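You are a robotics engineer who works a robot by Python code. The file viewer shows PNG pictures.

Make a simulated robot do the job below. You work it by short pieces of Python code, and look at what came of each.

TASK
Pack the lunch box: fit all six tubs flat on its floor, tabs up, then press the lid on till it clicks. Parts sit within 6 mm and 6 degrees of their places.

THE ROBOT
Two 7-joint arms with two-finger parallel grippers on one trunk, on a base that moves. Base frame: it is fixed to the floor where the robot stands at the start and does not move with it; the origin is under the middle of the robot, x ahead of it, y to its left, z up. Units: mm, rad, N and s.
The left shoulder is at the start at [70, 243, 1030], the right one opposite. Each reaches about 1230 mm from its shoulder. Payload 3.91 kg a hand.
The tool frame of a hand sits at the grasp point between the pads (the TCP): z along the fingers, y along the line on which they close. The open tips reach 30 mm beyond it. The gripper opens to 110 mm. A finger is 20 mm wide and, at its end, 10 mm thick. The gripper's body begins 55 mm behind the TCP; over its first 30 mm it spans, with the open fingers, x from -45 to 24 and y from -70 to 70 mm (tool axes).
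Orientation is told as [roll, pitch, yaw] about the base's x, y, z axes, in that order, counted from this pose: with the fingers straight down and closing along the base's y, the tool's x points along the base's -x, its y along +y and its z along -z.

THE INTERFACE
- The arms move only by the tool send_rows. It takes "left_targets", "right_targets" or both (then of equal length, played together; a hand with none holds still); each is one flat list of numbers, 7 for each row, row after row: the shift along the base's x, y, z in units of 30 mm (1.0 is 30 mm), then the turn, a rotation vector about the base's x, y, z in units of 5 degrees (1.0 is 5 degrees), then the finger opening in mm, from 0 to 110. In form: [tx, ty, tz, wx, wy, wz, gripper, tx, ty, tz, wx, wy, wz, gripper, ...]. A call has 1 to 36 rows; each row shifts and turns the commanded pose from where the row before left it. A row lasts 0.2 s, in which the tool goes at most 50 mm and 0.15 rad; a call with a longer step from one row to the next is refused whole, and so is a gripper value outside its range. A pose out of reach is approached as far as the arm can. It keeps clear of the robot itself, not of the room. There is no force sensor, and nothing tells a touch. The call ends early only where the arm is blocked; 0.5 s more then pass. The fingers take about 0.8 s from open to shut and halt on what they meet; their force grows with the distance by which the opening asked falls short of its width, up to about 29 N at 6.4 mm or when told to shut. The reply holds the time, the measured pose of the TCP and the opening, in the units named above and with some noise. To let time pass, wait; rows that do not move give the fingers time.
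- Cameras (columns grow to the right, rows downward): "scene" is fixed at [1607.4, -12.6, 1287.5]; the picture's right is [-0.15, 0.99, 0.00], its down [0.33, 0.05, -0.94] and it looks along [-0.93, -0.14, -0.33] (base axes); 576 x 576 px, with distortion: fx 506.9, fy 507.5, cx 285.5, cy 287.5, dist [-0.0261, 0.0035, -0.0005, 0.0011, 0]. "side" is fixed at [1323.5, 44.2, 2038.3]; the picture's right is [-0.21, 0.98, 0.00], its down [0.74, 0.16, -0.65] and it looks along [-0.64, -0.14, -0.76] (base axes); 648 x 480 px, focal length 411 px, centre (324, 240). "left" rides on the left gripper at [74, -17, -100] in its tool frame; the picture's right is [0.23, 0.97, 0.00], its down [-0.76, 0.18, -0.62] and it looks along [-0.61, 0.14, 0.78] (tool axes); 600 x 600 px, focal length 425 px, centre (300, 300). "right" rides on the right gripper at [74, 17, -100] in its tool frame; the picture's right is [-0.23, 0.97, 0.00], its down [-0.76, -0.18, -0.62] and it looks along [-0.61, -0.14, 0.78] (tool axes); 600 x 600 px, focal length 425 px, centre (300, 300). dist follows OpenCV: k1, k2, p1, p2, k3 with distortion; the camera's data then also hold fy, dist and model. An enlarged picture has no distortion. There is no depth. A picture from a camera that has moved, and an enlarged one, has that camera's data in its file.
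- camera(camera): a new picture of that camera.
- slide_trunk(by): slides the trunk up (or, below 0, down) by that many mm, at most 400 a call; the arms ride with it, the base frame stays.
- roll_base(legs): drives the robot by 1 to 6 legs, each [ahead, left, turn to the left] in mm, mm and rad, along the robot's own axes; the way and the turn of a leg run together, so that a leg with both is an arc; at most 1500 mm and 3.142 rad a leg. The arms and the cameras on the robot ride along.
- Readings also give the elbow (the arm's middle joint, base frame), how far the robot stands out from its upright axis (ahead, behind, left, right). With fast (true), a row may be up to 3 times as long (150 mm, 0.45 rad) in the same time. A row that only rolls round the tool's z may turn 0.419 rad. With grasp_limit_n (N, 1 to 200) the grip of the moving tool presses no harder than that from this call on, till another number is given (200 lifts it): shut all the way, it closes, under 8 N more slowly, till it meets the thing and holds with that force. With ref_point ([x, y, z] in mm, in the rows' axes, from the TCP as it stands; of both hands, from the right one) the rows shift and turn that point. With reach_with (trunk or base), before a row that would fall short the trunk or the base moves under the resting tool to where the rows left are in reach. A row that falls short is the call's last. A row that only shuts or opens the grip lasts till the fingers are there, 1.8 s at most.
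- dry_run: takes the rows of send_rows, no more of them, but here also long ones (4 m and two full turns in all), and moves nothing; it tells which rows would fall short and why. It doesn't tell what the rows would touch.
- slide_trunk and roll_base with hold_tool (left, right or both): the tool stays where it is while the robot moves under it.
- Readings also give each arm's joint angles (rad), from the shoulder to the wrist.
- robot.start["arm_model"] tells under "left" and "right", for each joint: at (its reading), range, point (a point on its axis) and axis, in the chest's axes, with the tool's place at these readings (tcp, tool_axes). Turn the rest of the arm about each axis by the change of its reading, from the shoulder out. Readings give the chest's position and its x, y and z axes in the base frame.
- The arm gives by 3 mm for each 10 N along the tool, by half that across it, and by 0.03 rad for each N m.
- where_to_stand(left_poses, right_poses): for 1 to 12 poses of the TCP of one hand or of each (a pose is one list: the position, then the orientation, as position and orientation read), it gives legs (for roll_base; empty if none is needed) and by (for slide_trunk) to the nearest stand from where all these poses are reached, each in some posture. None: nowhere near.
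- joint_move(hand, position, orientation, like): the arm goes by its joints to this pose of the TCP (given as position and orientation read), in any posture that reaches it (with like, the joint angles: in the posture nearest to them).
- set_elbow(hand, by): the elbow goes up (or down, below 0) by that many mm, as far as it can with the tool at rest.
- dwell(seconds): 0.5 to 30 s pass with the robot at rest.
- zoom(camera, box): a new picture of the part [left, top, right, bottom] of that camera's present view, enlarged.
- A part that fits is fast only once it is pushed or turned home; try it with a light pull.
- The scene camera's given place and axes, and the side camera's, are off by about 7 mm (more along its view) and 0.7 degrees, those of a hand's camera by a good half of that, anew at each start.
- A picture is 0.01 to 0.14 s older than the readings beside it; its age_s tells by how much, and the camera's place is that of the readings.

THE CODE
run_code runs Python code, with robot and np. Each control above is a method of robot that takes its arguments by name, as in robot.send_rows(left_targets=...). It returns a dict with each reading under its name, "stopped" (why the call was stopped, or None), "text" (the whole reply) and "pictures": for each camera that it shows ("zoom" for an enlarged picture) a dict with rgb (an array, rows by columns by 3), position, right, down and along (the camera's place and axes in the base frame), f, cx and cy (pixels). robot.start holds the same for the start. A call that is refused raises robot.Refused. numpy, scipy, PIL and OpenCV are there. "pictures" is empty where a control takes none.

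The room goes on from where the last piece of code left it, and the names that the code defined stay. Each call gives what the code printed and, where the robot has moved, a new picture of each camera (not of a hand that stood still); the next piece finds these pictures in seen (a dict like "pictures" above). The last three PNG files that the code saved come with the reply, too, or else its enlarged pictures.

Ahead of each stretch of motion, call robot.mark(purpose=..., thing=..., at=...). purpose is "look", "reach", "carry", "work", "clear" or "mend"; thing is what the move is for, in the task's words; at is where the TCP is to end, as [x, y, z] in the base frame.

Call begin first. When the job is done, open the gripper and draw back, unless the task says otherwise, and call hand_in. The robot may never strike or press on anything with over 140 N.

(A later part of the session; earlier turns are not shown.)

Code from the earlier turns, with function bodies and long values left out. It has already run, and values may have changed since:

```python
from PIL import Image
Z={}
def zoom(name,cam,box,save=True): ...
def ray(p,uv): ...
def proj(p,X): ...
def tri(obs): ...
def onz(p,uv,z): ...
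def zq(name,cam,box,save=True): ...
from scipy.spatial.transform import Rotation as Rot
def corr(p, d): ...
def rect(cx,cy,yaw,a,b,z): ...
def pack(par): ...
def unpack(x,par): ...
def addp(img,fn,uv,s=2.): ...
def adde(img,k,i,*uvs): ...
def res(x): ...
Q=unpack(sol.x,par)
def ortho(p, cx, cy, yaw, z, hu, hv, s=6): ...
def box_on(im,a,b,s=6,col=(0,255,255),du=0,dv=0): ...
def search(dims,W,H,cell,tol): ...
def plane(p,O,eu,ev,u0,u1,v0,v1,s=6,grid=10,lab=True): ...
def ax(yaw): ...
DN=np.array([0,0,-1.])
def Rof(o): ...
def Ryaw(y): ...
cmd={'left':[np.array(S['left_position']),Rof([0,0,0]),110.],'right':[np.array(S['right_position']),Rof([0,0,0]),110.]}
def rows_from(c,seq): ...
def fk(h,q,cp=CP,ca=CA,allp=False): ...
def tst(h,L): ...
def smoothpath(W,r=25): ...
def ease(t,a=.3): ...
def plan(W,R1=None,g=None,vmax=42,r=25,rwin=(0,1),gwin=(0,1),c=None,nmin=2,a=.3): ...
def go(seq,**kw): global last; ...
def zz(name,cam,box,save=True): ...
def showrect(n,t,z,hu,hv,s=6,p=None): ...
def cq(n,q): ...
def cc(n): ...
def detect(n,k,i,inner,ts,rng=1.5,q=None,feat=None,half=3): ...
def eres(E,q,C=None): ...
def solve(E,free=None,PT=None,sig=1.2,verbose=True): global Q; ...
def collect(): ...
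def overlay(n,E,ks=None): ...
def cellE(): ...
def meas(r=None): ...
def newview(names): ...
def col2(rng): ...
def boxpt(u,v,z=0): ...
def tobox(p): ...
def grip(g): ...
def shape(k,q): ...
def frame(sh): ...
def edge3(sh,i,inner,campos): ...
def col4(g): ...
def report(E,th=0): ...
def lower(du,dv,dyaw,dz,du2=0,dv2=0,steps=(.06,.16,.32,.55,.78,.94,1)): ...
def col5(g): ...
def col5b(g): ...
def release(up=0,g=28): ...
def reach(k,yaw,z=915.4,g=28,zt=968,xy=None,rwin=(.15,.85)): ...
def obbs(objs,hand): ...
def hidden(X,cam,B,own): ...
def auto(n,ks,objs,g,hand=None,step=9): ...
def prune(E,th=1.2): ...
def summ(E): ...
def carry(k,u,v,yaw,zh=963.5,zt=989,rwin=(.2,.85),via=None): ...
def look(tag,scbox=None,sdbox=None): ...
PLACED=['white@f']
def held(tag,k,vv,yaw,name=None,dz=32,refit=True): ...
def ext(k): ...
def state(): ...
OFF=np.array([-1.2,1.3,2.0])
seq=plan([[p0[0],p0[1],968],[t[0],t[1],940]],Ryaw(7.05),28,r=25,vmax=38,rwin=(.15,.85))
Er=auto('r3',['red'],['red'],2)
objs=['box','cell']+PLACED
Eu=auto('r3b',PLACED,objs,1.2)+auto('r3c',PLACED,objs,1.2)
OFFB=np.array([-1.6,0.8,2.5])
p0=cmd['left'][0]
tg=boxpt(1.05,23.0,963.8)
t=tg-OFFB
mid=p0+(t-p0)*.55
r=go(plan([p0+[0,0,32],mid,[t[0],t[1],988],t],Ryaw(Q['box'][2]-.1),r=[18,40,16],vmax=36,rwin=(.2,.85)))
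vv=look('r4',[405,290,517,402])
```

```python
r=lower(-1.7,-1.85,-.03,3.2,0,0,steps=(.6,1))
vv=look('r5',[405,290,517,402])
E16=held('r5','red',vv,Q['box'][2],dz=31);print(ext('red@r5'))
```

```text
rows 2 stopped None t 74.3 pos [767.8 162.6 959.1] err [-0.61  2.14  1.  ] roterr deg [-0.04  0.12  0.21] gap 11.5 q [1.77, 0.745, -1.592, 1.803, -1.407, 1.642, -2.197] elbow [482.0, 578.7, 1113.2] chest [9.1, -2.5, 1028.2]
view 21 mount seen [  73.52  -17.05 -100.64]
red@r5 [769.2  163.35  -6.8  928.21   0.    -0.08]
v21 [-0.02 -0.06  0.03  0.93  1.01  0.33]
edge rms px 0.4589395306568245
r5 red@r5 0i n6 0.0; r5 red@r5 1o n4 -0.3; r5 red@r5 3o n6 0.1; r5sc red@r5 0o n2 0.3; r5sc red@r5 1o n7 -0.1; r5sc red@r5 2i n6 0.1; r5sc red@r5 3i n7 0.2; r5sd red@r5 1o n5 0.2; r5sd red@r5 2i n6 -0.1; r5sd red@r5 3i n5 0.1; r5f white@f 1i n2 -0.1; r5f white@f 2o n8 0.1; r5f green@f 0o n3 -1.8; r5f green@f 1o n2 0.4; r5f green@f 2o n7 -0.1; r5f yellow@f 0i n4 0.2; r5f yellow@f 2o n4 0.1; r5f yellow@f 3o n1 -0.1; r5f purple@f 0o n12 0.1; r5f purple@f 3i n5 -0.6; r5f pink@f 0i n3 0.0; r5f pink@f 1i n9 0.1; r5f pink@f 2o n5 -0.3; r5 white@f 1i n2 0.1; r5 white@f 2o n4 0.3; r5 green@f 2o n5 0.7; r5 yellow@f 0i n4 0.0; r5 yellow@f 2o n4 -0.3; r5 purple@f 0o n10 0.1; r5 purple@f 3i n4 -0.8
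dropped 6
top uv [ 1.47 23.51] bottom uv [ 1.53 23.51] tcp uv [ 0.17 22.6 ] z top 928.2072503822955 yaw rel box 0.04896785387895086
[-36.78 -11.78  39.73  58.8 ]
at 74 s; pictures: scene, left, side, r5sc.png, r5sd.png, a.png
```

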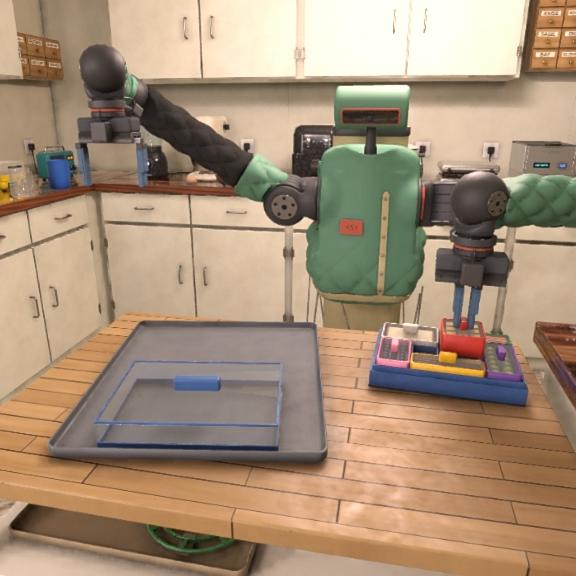

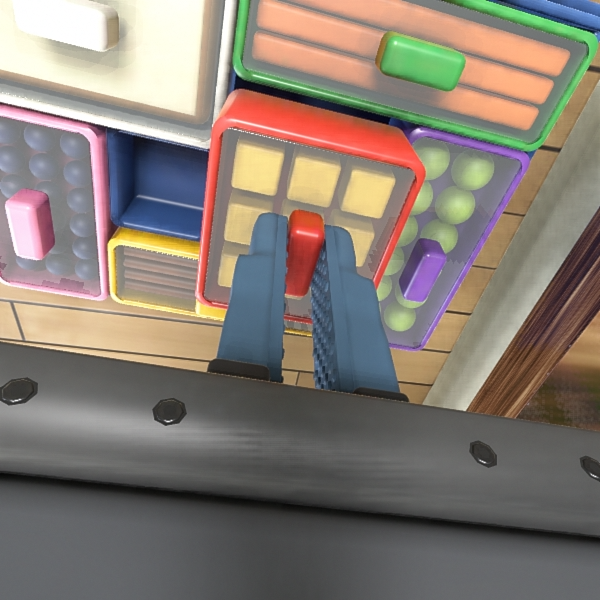

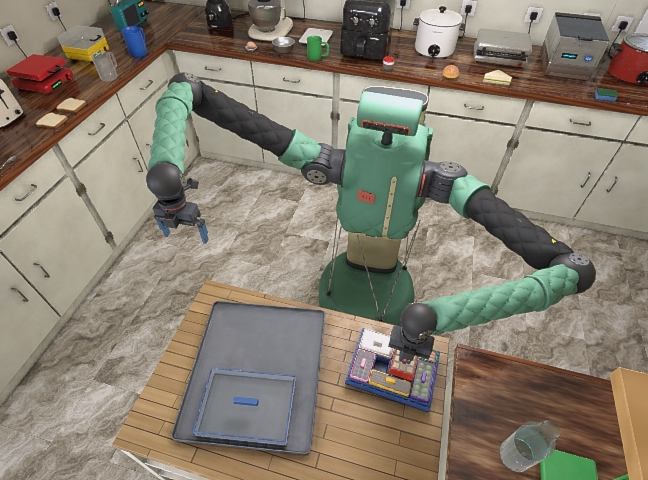

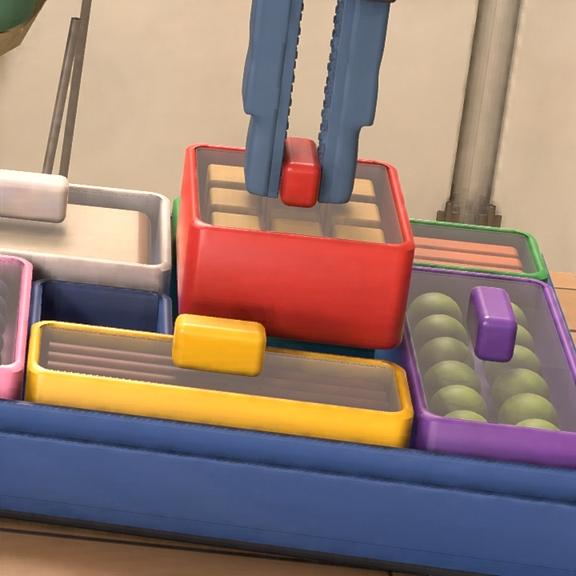

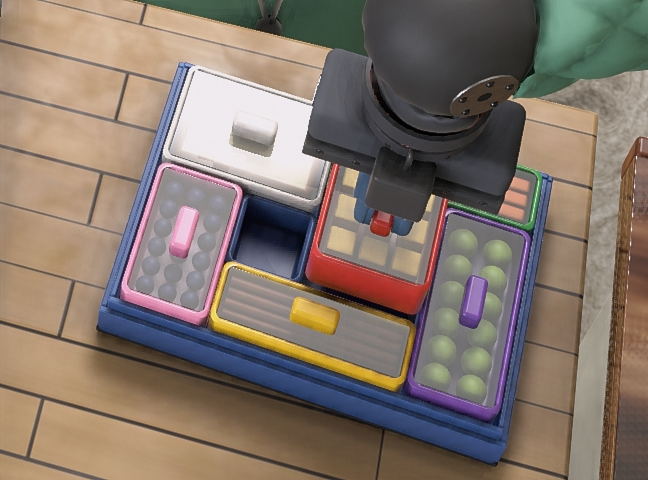

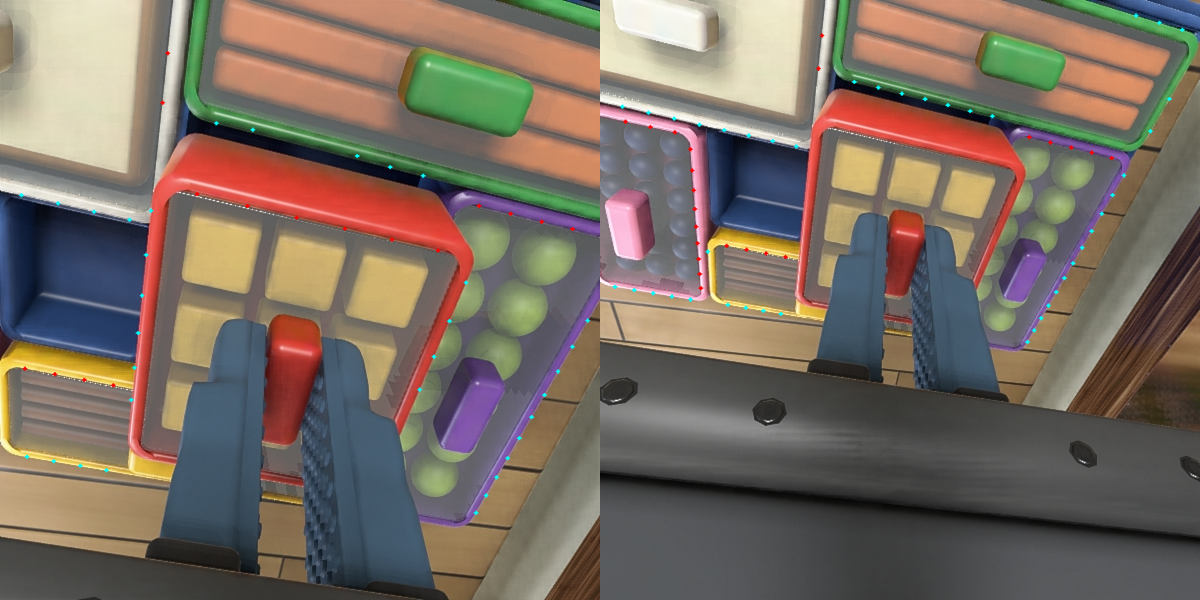

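```python
r=lower(-.3,.4,0,38.8,0,0,steps=(.06,.17,.34,.57,.8,.95,1))
vv=look('r6',[405,290,517,402])
E17=held('r6','red',vv,Q['box'][2],name='red@f',dz=31);print(ext('red@f'))
```

```text
rows 7 stopped None t 76.0 pos [766.3 162.4 920.7] err [-1.86  1.5   1.4 ] roterr deg [-0.04  0.12  0.27] gap 11.5 q [1.726, 0.752, -1.606, 1.82, -1.449, 1.606, -2.189] elbow [486.0, 583.6, 1091.1] chest [9.0, -2.4, 1028.2]
view 22 mount seen [  73.88  -16.61 -100.64]
red@f [767.59 163.06  -6.87 889.88  -0.31  -0.39]
v22 [-0.04 -0.05 -0.01  0.37  1.02  0.43]
edge rms px 0.40099105411815966
r6 red@f 0i n6 0.0; r6 red@f 1o n4 0.0; r6 red@f 3o n4 -0.1; r6sc red@f 0o n1 -0.1; r6sc red@f 1o n7 -0.2; r6sc red@f 2i n3 -0.2; r6sc red@f 3i n5 -0.1; r6sd red@f 1o n5 0.1; r6sd red@f 2i n6 0.2; r6sd red@f 3i n5 0.1; r6f cell 1i n4 1.3; r6f white@f 1i n5 0.0; r6f white@f 2o n6 0.4; r6f green@f 0o n2 -1.5; r6f yellow@f 0i n5 -0.3; r6f purple@f 0o n11 0.0; r6f purple@f 2i n5 0.2; r6f purple@f 3i n5 -0.3; r6f pink@f 0i n1 -0.4; r6f pink@f 1i n7 -0.1; r6 white@f 1i n5 0.2; r6 white@f 2o n2 0.4; r6 yellow@f 0i n4 -0.6; r6 purple@f 0o n6 0.2; r6 purple@f 2i n5 0.5; r6 purple@f 3i n2 -0.4
dropped 6
top uv [-0.09 23.03] bottom uv [ 0.16 22.82] tcp uv [-1.29 22.22] z top 889.8809392672318 yaw rel box -0.02385669498227916
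[-38.33 -12.24  38.15  58.3 ]
at 76 s; pictures: scene, left, side, r6sc.png, r6sd.png, a.png
```

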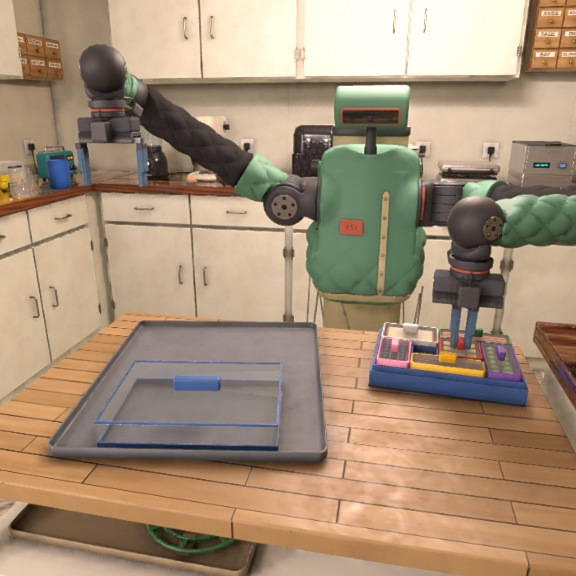

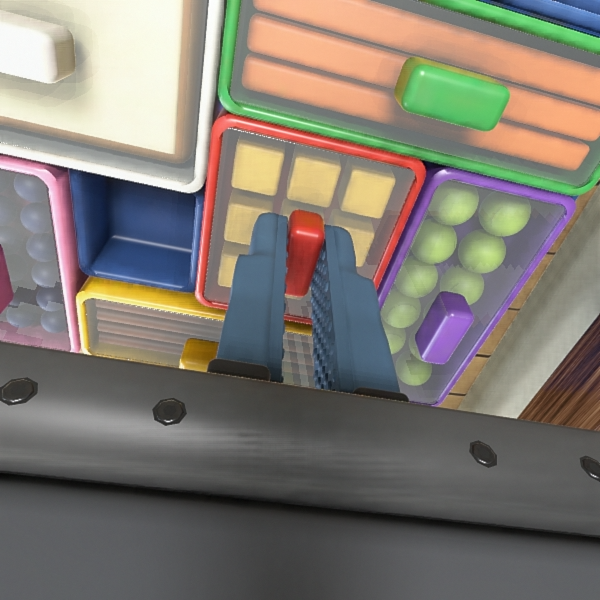

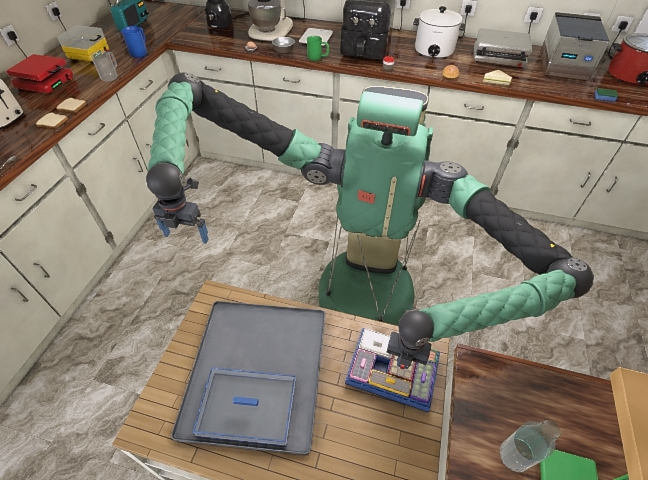

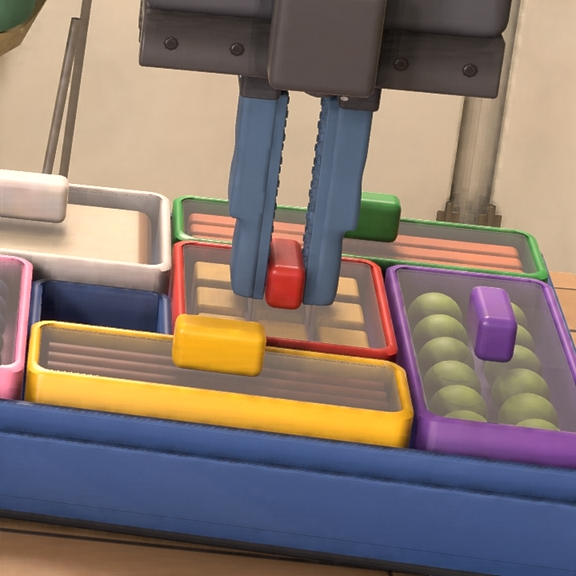

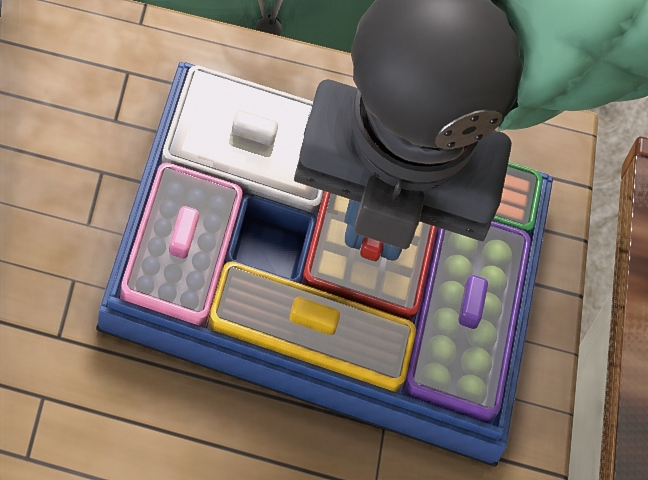

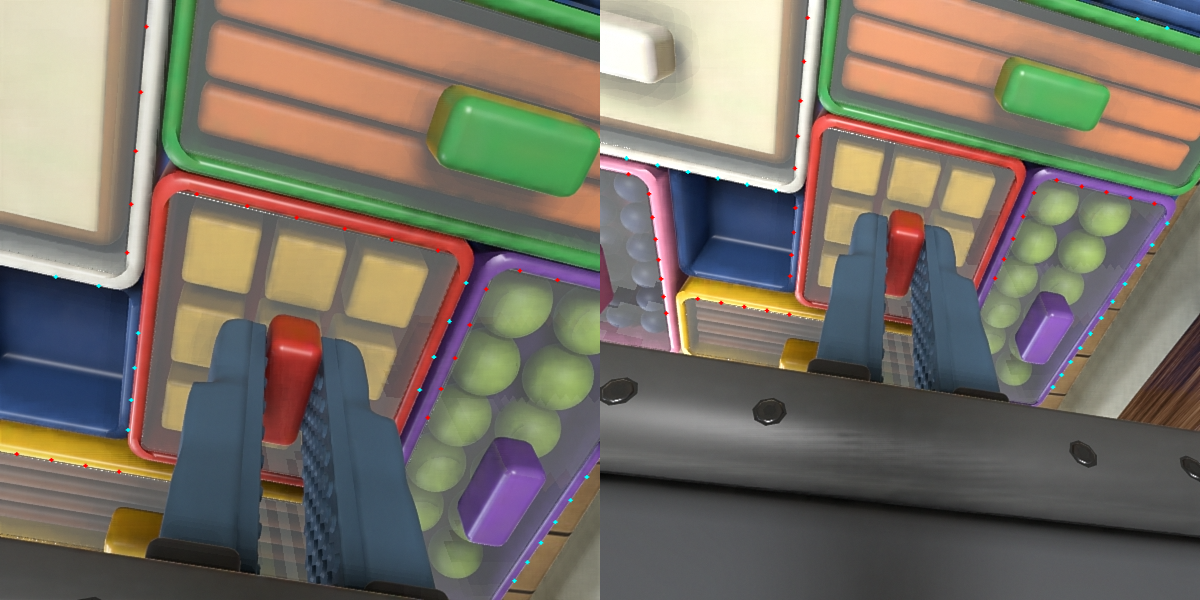

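```python
PLACED.append('red@f')
zz('L1','scene',[150,340,246,436]);zz('L2','side',[192,365,300,445]);zz('L3','scene',[215,370,311,466])
t=Q['lid'];eu,ev=ax(t[2]);print(t)
a=plane(cc('L1'),np.array([t[0],t[1],0])+eu*8,DN,ev,-925,-880,-50,50,8)
b=plane(cc('L2'),np.array([t[0],t[1],907.5]),eu,ev,-20,25,-50,50,8)
Image.fromarray(np.vstack([a,b])).save('a.png')
```

```text
[ 971.06 -249.17    7.05  179.42  247.15  888.67]
at 76 s; pictures: L2.png, L3.png, a.png
```

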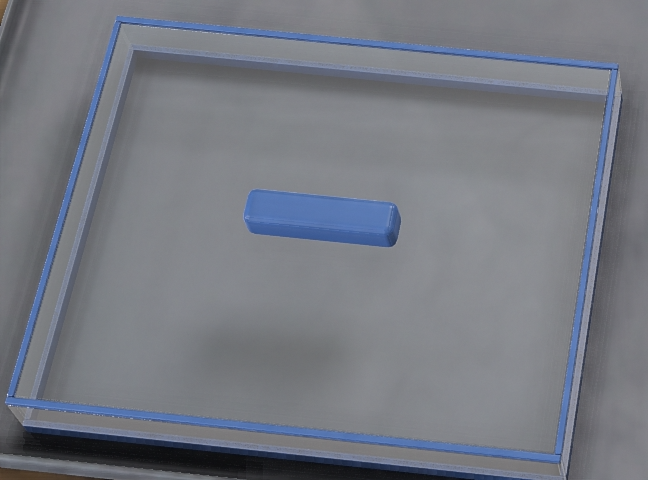

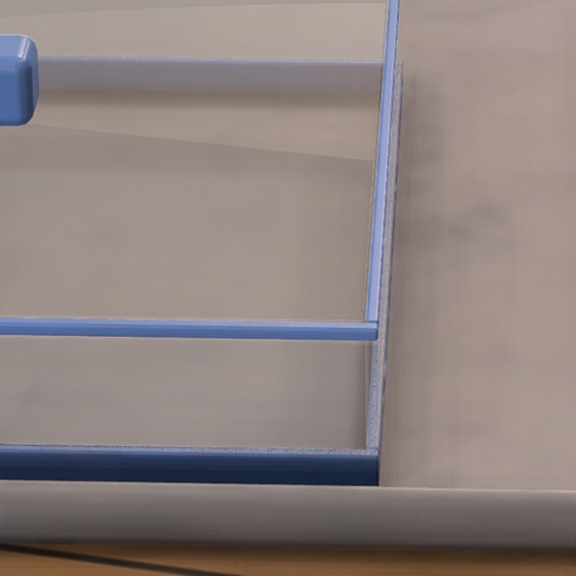

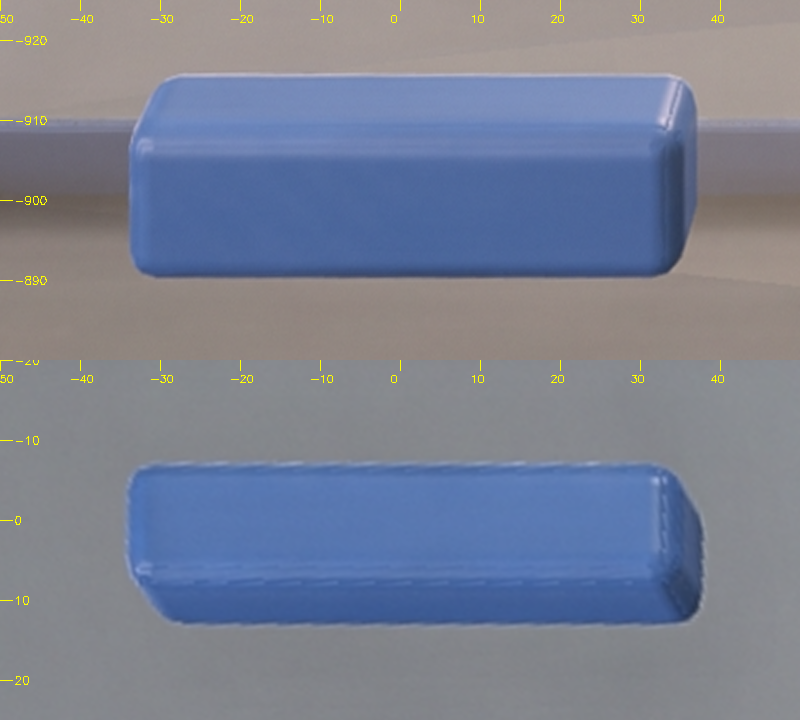

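```python
robot.mark(purpose='clear',thing='red tub',at=[float(x) for x in meas()[0]+[0,0,45]])
release(0)
OFF=np.array([-1.3,1.6,1.5])
tg=np.array([971.1,-249.1,920.6]);t=tg-OFF;p0=cmd['left'][0]
seq=plan([[p0[0],p0[1],972],[t[0],t[1],948]],Ryaw(97.08),34,r=25,vmax=38,rwin=(.15,.95),gwin=(.2,.7))
print(robot.dry_run(left_targets=rows_from(cmd['left'],seq+[(t,Ryaw(97.08),34)]))['text'])
robot.mark(purpose='reach',thing='lid',at=[float(x) for x in tg])
r=go(seq)
zz('L4','left',[0,0,600,600],False);vv=newview(['L4']);zz('L4sc','scene',[80,300,300,470],False)
El=auto('L4',['lid'],['lid'],2);solve(El,free=[vv],PT=[],sig=.6);summ(El);summ(auto('L4sc',['lid'],['lid'],2))
zz('Bsc','scene',[366,285,532,420]);zz('Bsd','side',[335,315,450,415])
objs=['box','cell']+PLACED
Eu=auto('Bsc',PLACED,objs,1.2)+auto('Bsd',PLACED,objs,1.2);solve(Eu,free=PLACED,PT=[],sig=.6);state()
```

```text
rows 1 stopped None t 76.8 pos [766.2 162.3 920.4] err [-1.96  1.4   1.1 ] roterr deg [-0.04  0.12  0.27] gap 28.5 q [1.726, 0.75, -1.607, 1.82, -1.449, 1.607, -2.189] elbow [487.0, 587.4, 1092.8] chest [8.9, -2.5, 1028.2]
every row is in reach
rows 21 stopped None t 81.7 pos [ 971.8 -248.6  949.4] err [-0.6  2.1  1.4] roterr deg [ 0.25  0.32 -0.19] gap 33.4 q [1.737, -0.237, -1.681, 0.539, -1.363, 1.63, -0.675] elbow [581.0, 81.7, 1109.9] chest [9.8, -6.1, 1027.8]
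view 23 mount seen [  73.08  -16.6  -100.75]
v23 [-0.    0.   -0.01 -0.04  0.17 -0.23]
edge rms px 0.08135070753256857
L4 lid 0o n13 -0.0; L4 lid 2o n16 -0.0
L4sc lid 0o n21 0.1; L4sc lid 1i n18 -0.1; L4sc lid 2i n26 -0.1; L4sc lid 3o n18 0.0
white@f [712.29  81.98  -7.24 889.78   0.36   0.06]
green@f [711.51 198.33  -6.89 889.68  -0.1    0.01]
yellow@f [825.62 133.04  -6.92 889.38  -0.2    0.37]
purple@f [796.36 224.16 -96.73 889.61  -0.06   0.03]
pink@f [791.31  49.14  -6.86 889.74  -0.08   0.05]
red@f [767.06 163.1   -6.87 889.32   0.13   0.08]
edge rms px 0.2834964934503084
inner half 82.1211972946067 116.27894689400985 cell [ -9.67 -59.76  39.79 -12.  ]
white@f [ -81.02 -115.56   -9.64  -12.57] z 889.8 yaw -0.39
green@f [-81.28 -11.88 -38.67 114.61] z 889.7 yaw -0.04
yellow@f [ 40.73 -59.12  81.47  59.41] z 889.4 yaw -0.08
purple@f [-38.08  59.7   80.46 114.53] z 889.6 yaw -89.89
pink@f [  -8.21 -114.55   82.27  -59.96] z 889.7 yaw -0.02
red@f [-38.86 -12.27  37.62  58.28] z 889.3 yaw -0.03
at 82 s; pictures: scene, left, side, Bsc.png, Bsd.png
```

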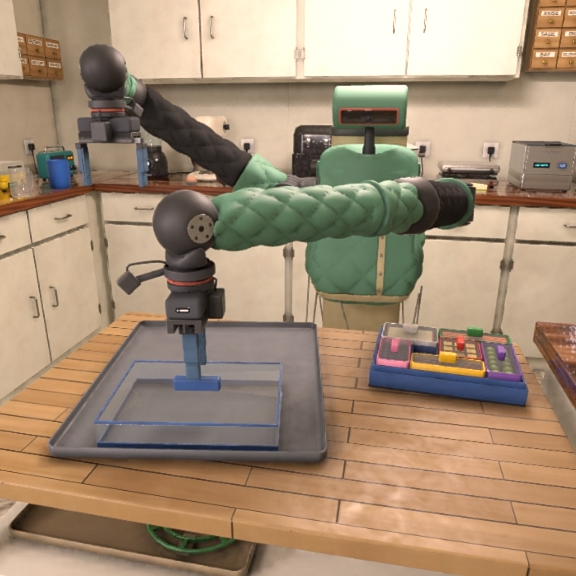

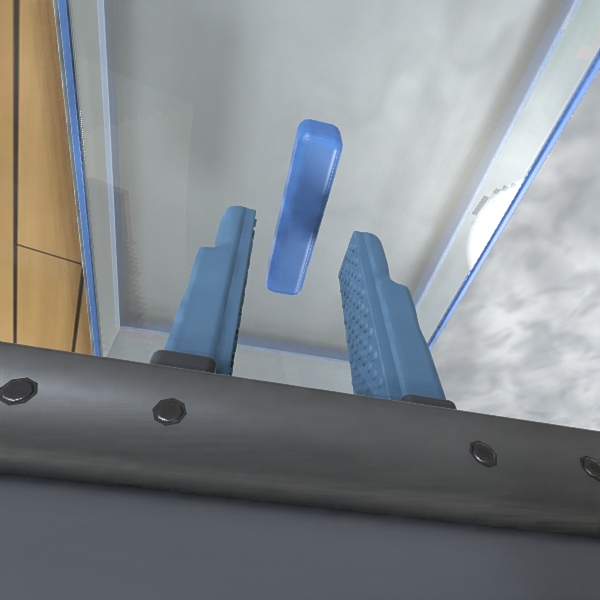

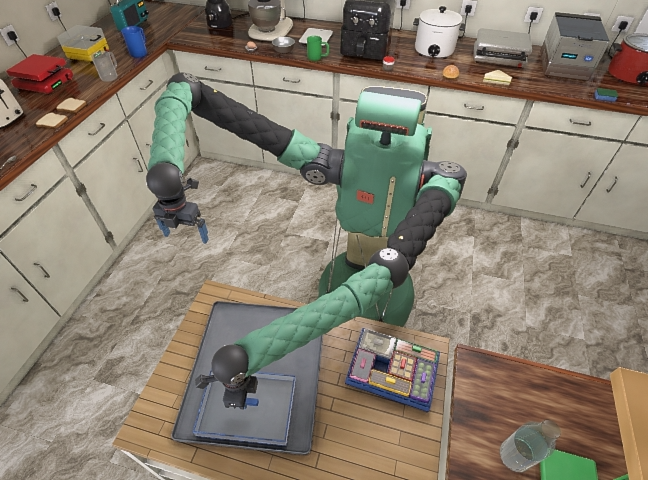

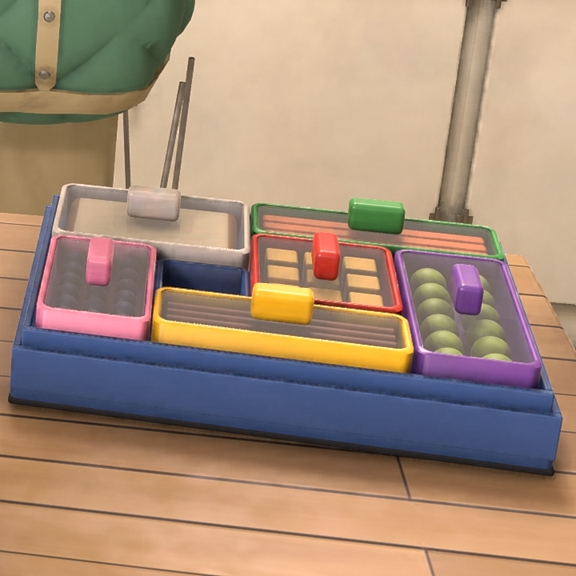

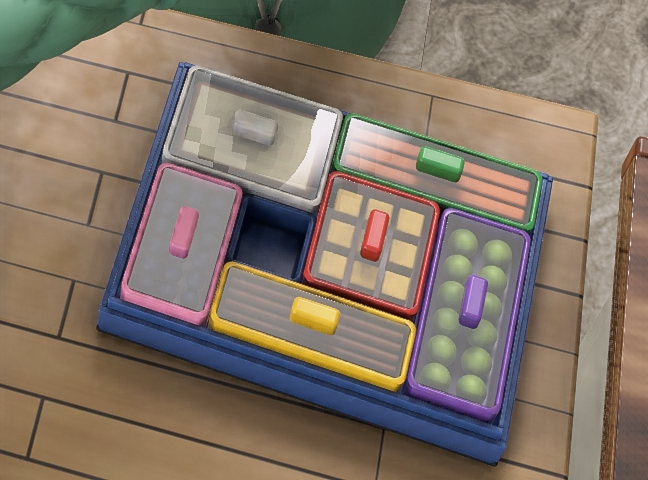

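```python
p0=cmd['left'][0]
go(plan([p0+[-.7,-.3,-28.7]],Ryaw(97.2),vmax=14))
r=grip(0)
assert 12<r['left_finger_gap']<19
zz('L5','left',[0,0,600,600],False);newview(['L5'])
OFFB=np.array([-1.4,1.8,2.0])
r=carry('lid',0,0,90+Q['box'][2],zh=969,zt=996)
```

```text
rows 3 stopped None t 82.7 pos [ 971.7 -247.8  920.8] err [0.  3.2 1.5] roterr deg [ 0.26  0.26 -0.31] gap 33.4 q [1.71, -0.225, -1.689, 0.569, -1.375, 1.6, -0.661] elbow [586.7, 85.7, 1099.2] chest [10.0, -5.7, 1027.9]
rows 1 stopped None t 83.4 pos [ 971.7 -247.9  917.4] err [ 0.   3.1 -1.9] roterr deg [0.36 0.33 0.15] gap 15.3 q [1.709, -0.229, -1.689, 0.564, -1.375, 1.602, -0.654] elbow [584.4, 83.2, 1097.7] chest [10.0, -5.9, 1027.8]
view 24 mount seen [  72.94  -17.91 -103.8 ]
rows 21 stopped None t 88.0 pos [766.4 140.2 969.2] err [0.06 1.81 2.2 ] roterr deg [-0.03  0.23  0.32] gap 15.3 q [1.829, 0.709, -1.658, 1.798, -1.365, 1.6, -0.602] elbow [490.1, 565.9, 1139.4] chest [8.4, -1.9, 1030.2]
at 88 s; pictures: scene, left, side, 199_zoom.png
```

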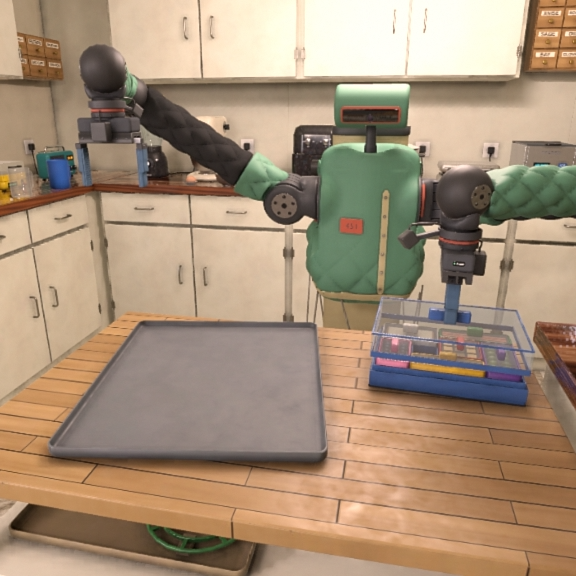

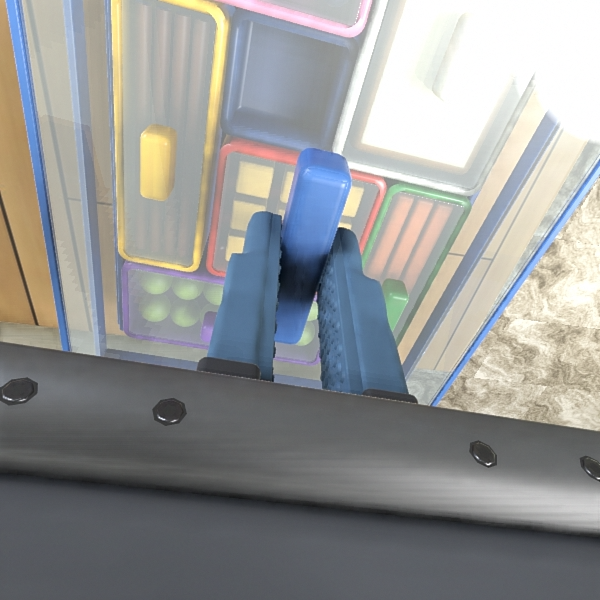

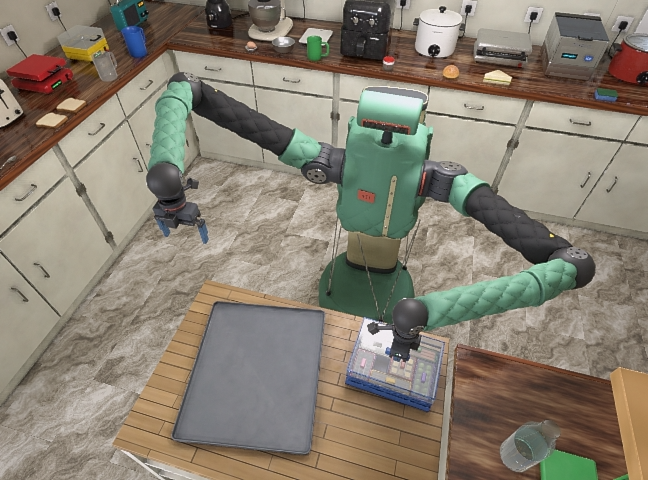

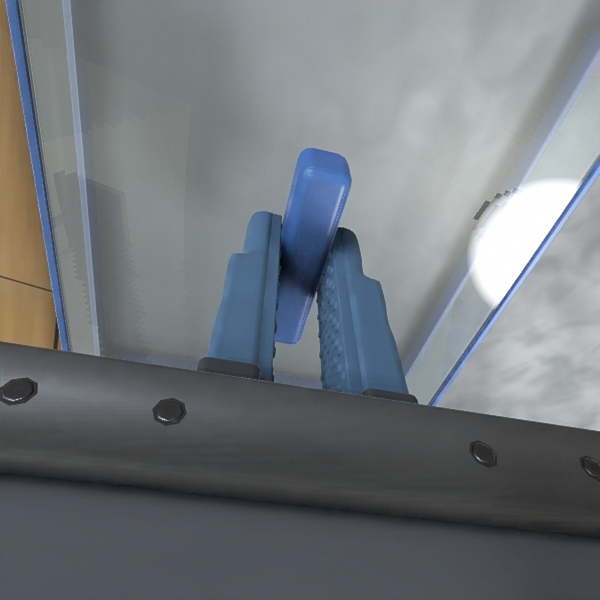

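```python
def look2(tag):
    zz(tag+'f','left',[0,0,600,600],False);zz(tag+'sc','scene',[358,268,542,422]);zz(tag+'sd','side',[335,305,455,418])
    zz(tag+'a','scene',[360,300,456,396],False);zz(tag+'b','scene',[445,310,541,406],False)
    return newview([tag+'f'])
def heldlid(tag,vv,dz=32):
    Lp,Lr=meas();name='lid@'+tag
    Q[name]=np.array([Lp[0],Lp[1],Q['box'][2],Lp[2]-dz,0,0]);objs=['box','cell']+PLACED+[name]
    for g in(3,1.5,.9):
        Eh=sum([auto(tag+s,[name],[name],g) for s in('f','sc','sd','a','b')],[])
        Eb=auto(tag+'f',PLACED,objs,max(g*.7,1.2))
        solve(Eh+Eb,free=[name,vv],PT=[],sig=.6,verbose=False)
    Ek=prune(Eh+Eb,1.5);solve(Ek,free=[name,vv],PT=[],sig=.6);summ(Ek);print('dropped',len(Eh+Eb)-len(Ek))
    s=shape(name,Q);C,eu,ev,ez=frame(s);Bt=C-43*ez
    print('top uv',tobox(C),'bottom uv',tobox(Bt),'tcp uv',tobox(Lp),'z top',C[2],'yaw rel box',s[2]-Q['box'][2])
    print('corner z',[round((C+eu*a*89.7+ev*b*123.6)[2],1) for a,b in((-1,-1),(-1,1),(1,1),(1,-1))])
    Image.fromarray(np.hstack([overlay(tag+'f',Ek)[:576],overlay(tag+'sc',Ek)])).save('a.png')
    return Ek
vv=look2('M1');EL1=heldlid('M1',vv)
```

```text
view 25 mount seen [  73.52  -15.94 -100.19]
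lid@M1 [765.82 139.4   -6.82 938.35  -0.47  -0.04]
v25 [-0.02  0.05  0.06 -0.6   0.55 -0.25]
edge rms px 0.2833607513650215
M1f lid@M1 0o n11 -0.1; M1f lid@M1 2o n12 -0.1; M1sc lid@M1 0o n22 0.2; M1sc lid@M1 1o n18 -0.1; M1sc lid@M1 2i n26 -0.2; M1sc lid@M1 3o n18 0.2; M1sd lid@M1 0o n12 -0.1; M1sd lid@M1 1o n18 0.4; M1sd lid@M1 2i n26 -0.0; M1sd lid@M1 3o n18 -0.3; M1a lid@M1 0o n3 -0.2; M1a lid@M1 2i n13 0.1; M1a lid@M1 3o n16 -0.0; M1b lid@M1 1o n18 -0.1; M1b lid@M1 2i n14 0.2; M1f white@f 1o n5 -0.4; M1f white@f 2i n5 0.3; M1f green@f 0o n5 -0.2; M1f green@f 2i n4 0.0; M1f green@f 3i n3 0.2; M1f yellow@f 0i n12 -0.2; M1f yellow@f 1o n3 0.4; M1f yellow@f 2o n11 0.4; M1f yellow@f 3i n1 -0.2; M1f purple@f 0o n3 -0.0; M1f purple@f 1o n5 -0.5; M1f purple@f 2i n4 0.4; M1f pink@f 0o n1 0.5; M1f pink@f 1o n4 -0.3; M1f red@f 2o n6 0.0; M1f red@f 3i n3 0.6
dropped 4
top uv [ 0.97 -0.68] bottom uv [ 1.   -1.03] tcp uv [1.45 0.19] z top 938.3477604372159 yaw rel box 0.026846451360279744
corner z [np.float64(939.3), np.float64(937.3), np.float64(937.4), np.float64(939.4)]
at 88 s; pictures: M1sc.png, M1sd.png, a.png
```

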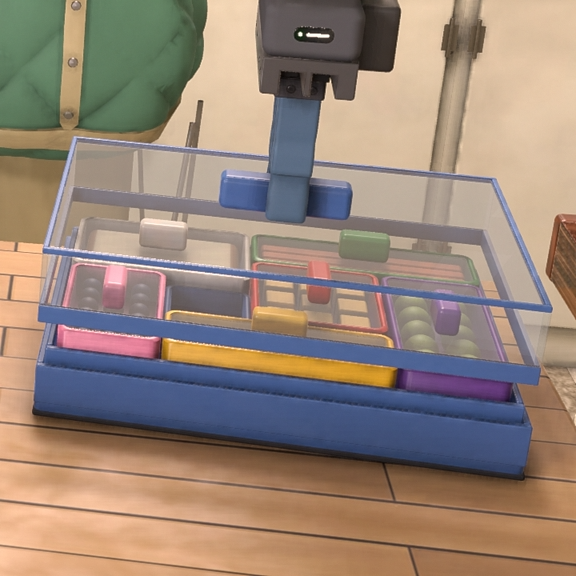

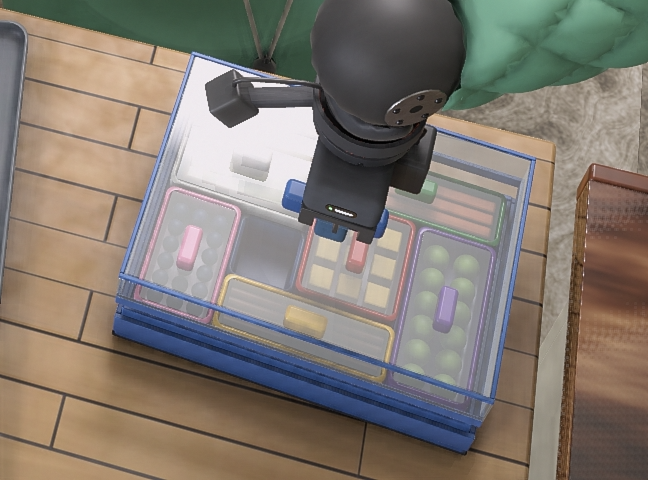

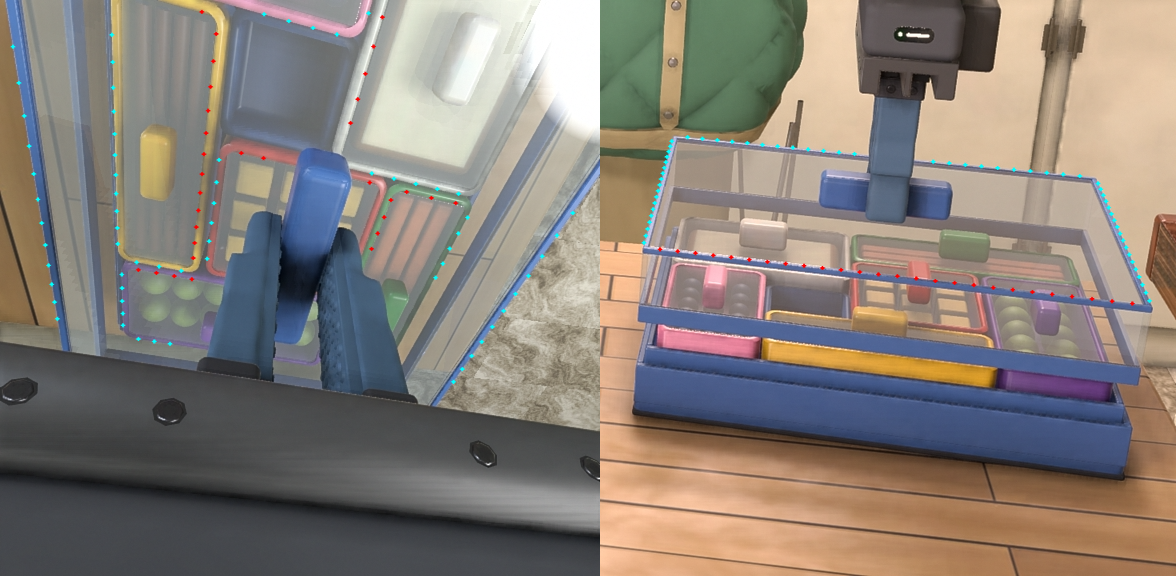

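```python
def adjust(du,dv,dz,ru=0,rv=0,rz=0,steps=((.7,.3),(1,.75),(1,1))):
    p,R,g=cmd['left'];eu,ev=ax(Q['box'][2]);w=np.radians(ru*eu+rv*ev+np.array([0,0,rz]))
    return go([(p+a*(eu*du+ev*dv)+[0,0,-dz*f],Rot.from_rotvec(w*a).as_matrix()@R,g) for a,f in steps])
r=adjust(-1.0,.45,13.0,ru=.47,rv=.04,rz=-.03)
vv=look2('M2');EL2=heldlid('M2',vv,31)
Image.fromarray(np.hstack([Z['M2a']['rgb'],Z['M2b']['rgb']])).save('b.png')
```

```text
rows 3 stopped None t 88.9 pos [763.2 140.1 955.6] err [-2.2   1.15  1.6 ] roterr deg [ 0.02 -0.22 -0.22] gap 15.3 q [1.817, 0.71, -1.667, 1.812, -1.388, 1.592, -0.6] elbow [493.3, 569.0, 1134.1] chest [8.5, -1.8, 1030.2]
view 26 mount seen [  71.64  -16.59 -101.3 ]
lid@M2 [763.71 140.05  -7.32 925.04   0.17  -0.27]
v26 [ 0.04  0.05 -0.02 -0.97 -1.24 -0.55]
edge rms px 0.25278579995676936
M2f lid@M2 0o n11 -0.1; M2f lid@M2 2o n12 -0.1; M2sc lid@M2 0o n22 0.2; M2sc lid@M2 1o n18 -0.1; M2sc lid@M2 2i n26 -0.2; M2sc lid@M2 3o n18 0.1; M2sd lid@M2 0o n13 -0.1; M2sd lid@M2 1o n18 0.2; M2sd lid@M2 2i n26 -0.0; M2sd lid@M2 3o n18 -0.1; M2a lid@M2 0o n12 -0.1; M2a lid@M2 2i n12 0.1; M2a lid@M2 3o n18 -0.1; M2b lid@M2 0o n10 -0.1; M2b lid@M2 1o n18 -0.1; M2b lid@M2 2i n13 0.2; M2f white@f 0o n4 -0.2; M2f white@f 1o n5 -0.3; M2f white@f 2i n5 0.4; M2f green@f 0o n8 0.0; M2f green@f 2i n3 0.1; M2f green@f 3i n3 0.4; M2f yellow@f 0i n12 0.2; M2f yellow@f 1o n3 0.3; M2f yellow@f 2o n11 0.1; M2f yellow@f 3i n1 -0.1; M2f purple@f 1o n4 -0.5; M2f purple@f 2i n4 0.4; M2f pink@f 0o n1 0.6; M2f pink@f 1o n4 -0.4; M2f red@f 2o n6 0.3; M2f red@f 3i n4 0.5
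dropped 2
top uv [-1.2  -0.28] bottom uv [-1.   -0.15] tcp uv [-1.72 -0.29] z top 925.0401396079748 yaw rel box -0.47808035638836355
corner z [np.float64(924.2), np.float64(925.0), np.float64(925.8), np.float64(925.1)]
at 89 s; pictures: scene, left, side, M2sd.png, a.png, b.png
```

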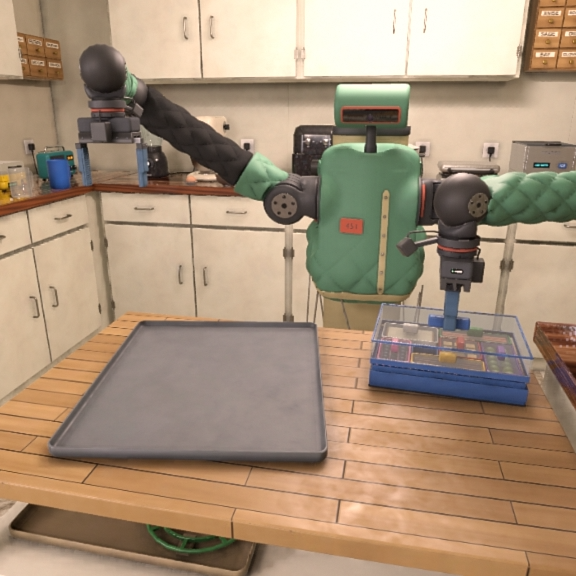

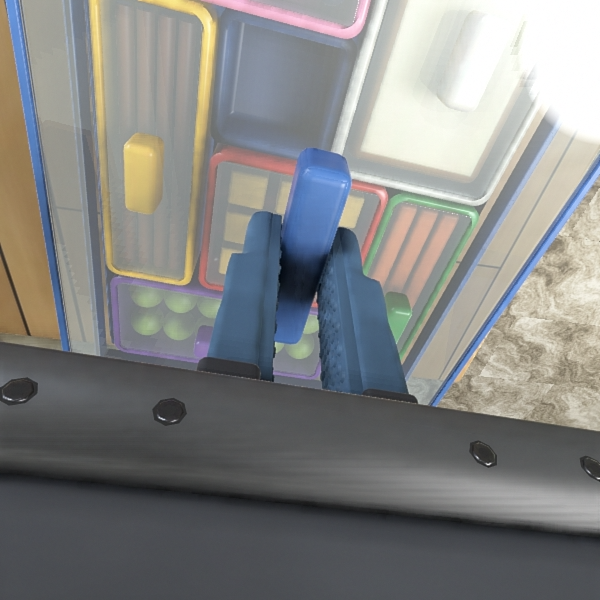

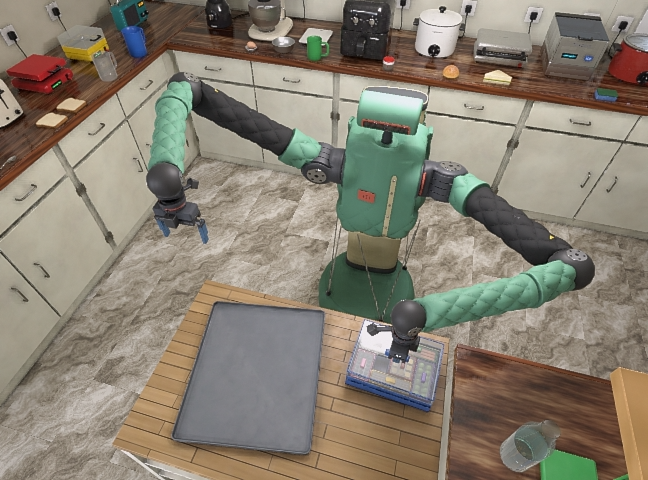

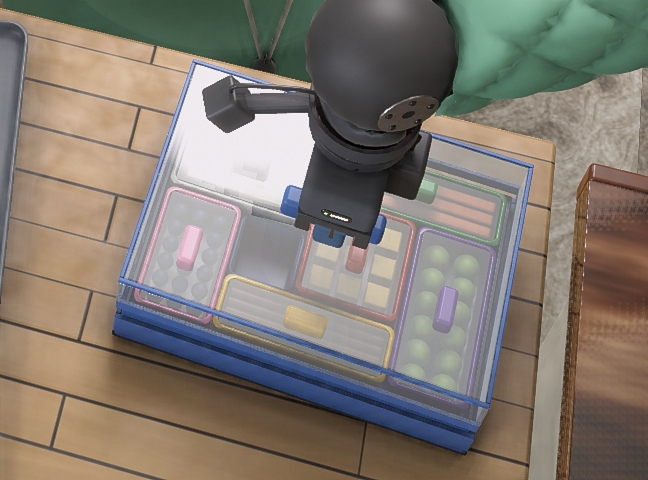

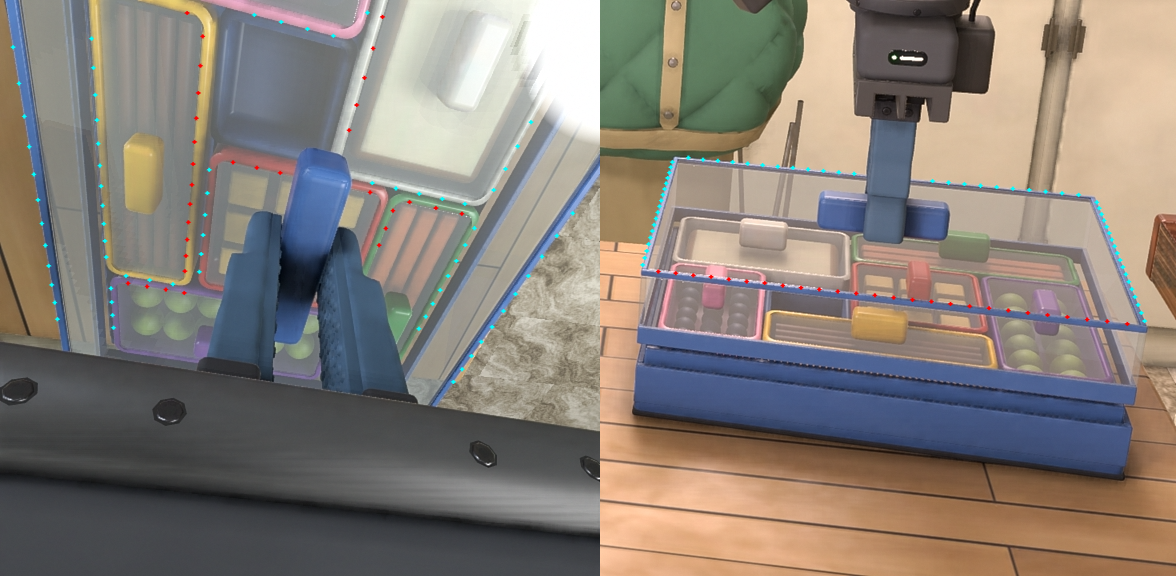

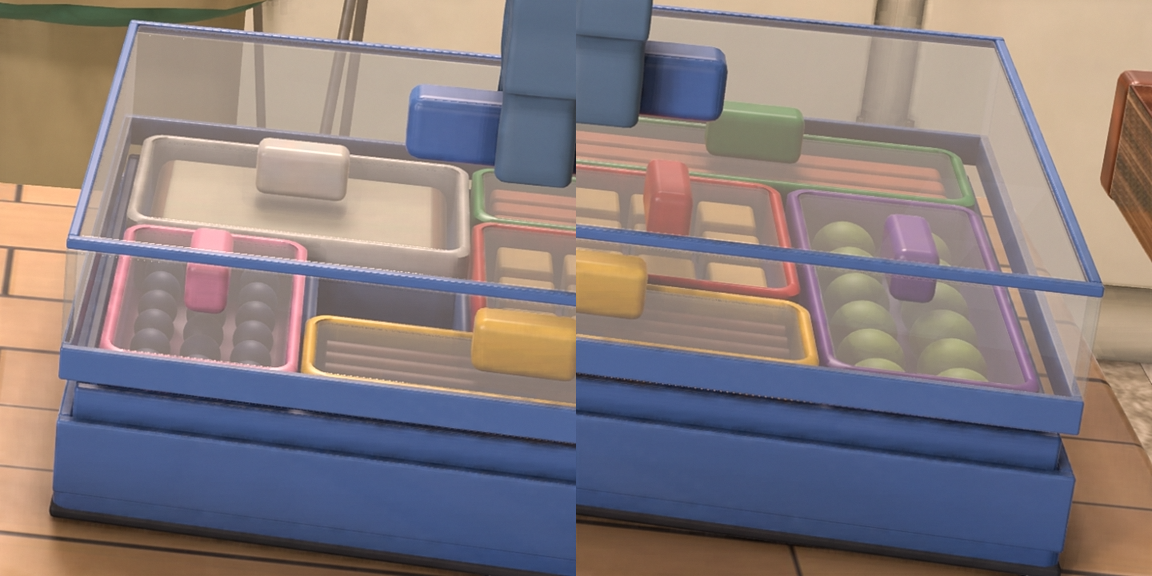

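```python
b=Q['box'];eu,ev=ax(b[2])
def front(tag):
    O=np.array([b[0],b[1],0])+eu*89.5
    a=plane(cc(tag+'a'),O,DN,ev,-935,-835,-135,-75,8,grid=5);c=plane(cc(tag+'b'),O,DN,ev,-935,-835,75,135,8,grid=5)
    return np.hstack([a,c])
Image.fromarray(front('M2')).save('a.png')
Q0=dict(Q)
for n in('side_box','left_box'):
    Image.fromarray(np.vstack([np.hstack([plane(cc(n),[b[0],b[1],870.5],eu,ev,su*85-15,su*85+15,sv*119-15,sv*119+15,12,grid=5) for sv in(-1,1)]) for su in(-1,1)])).save(n+'_c.png')
```

```text
at 89 s; pictures: a.png, side_box_c.png, left_box_c.png
```

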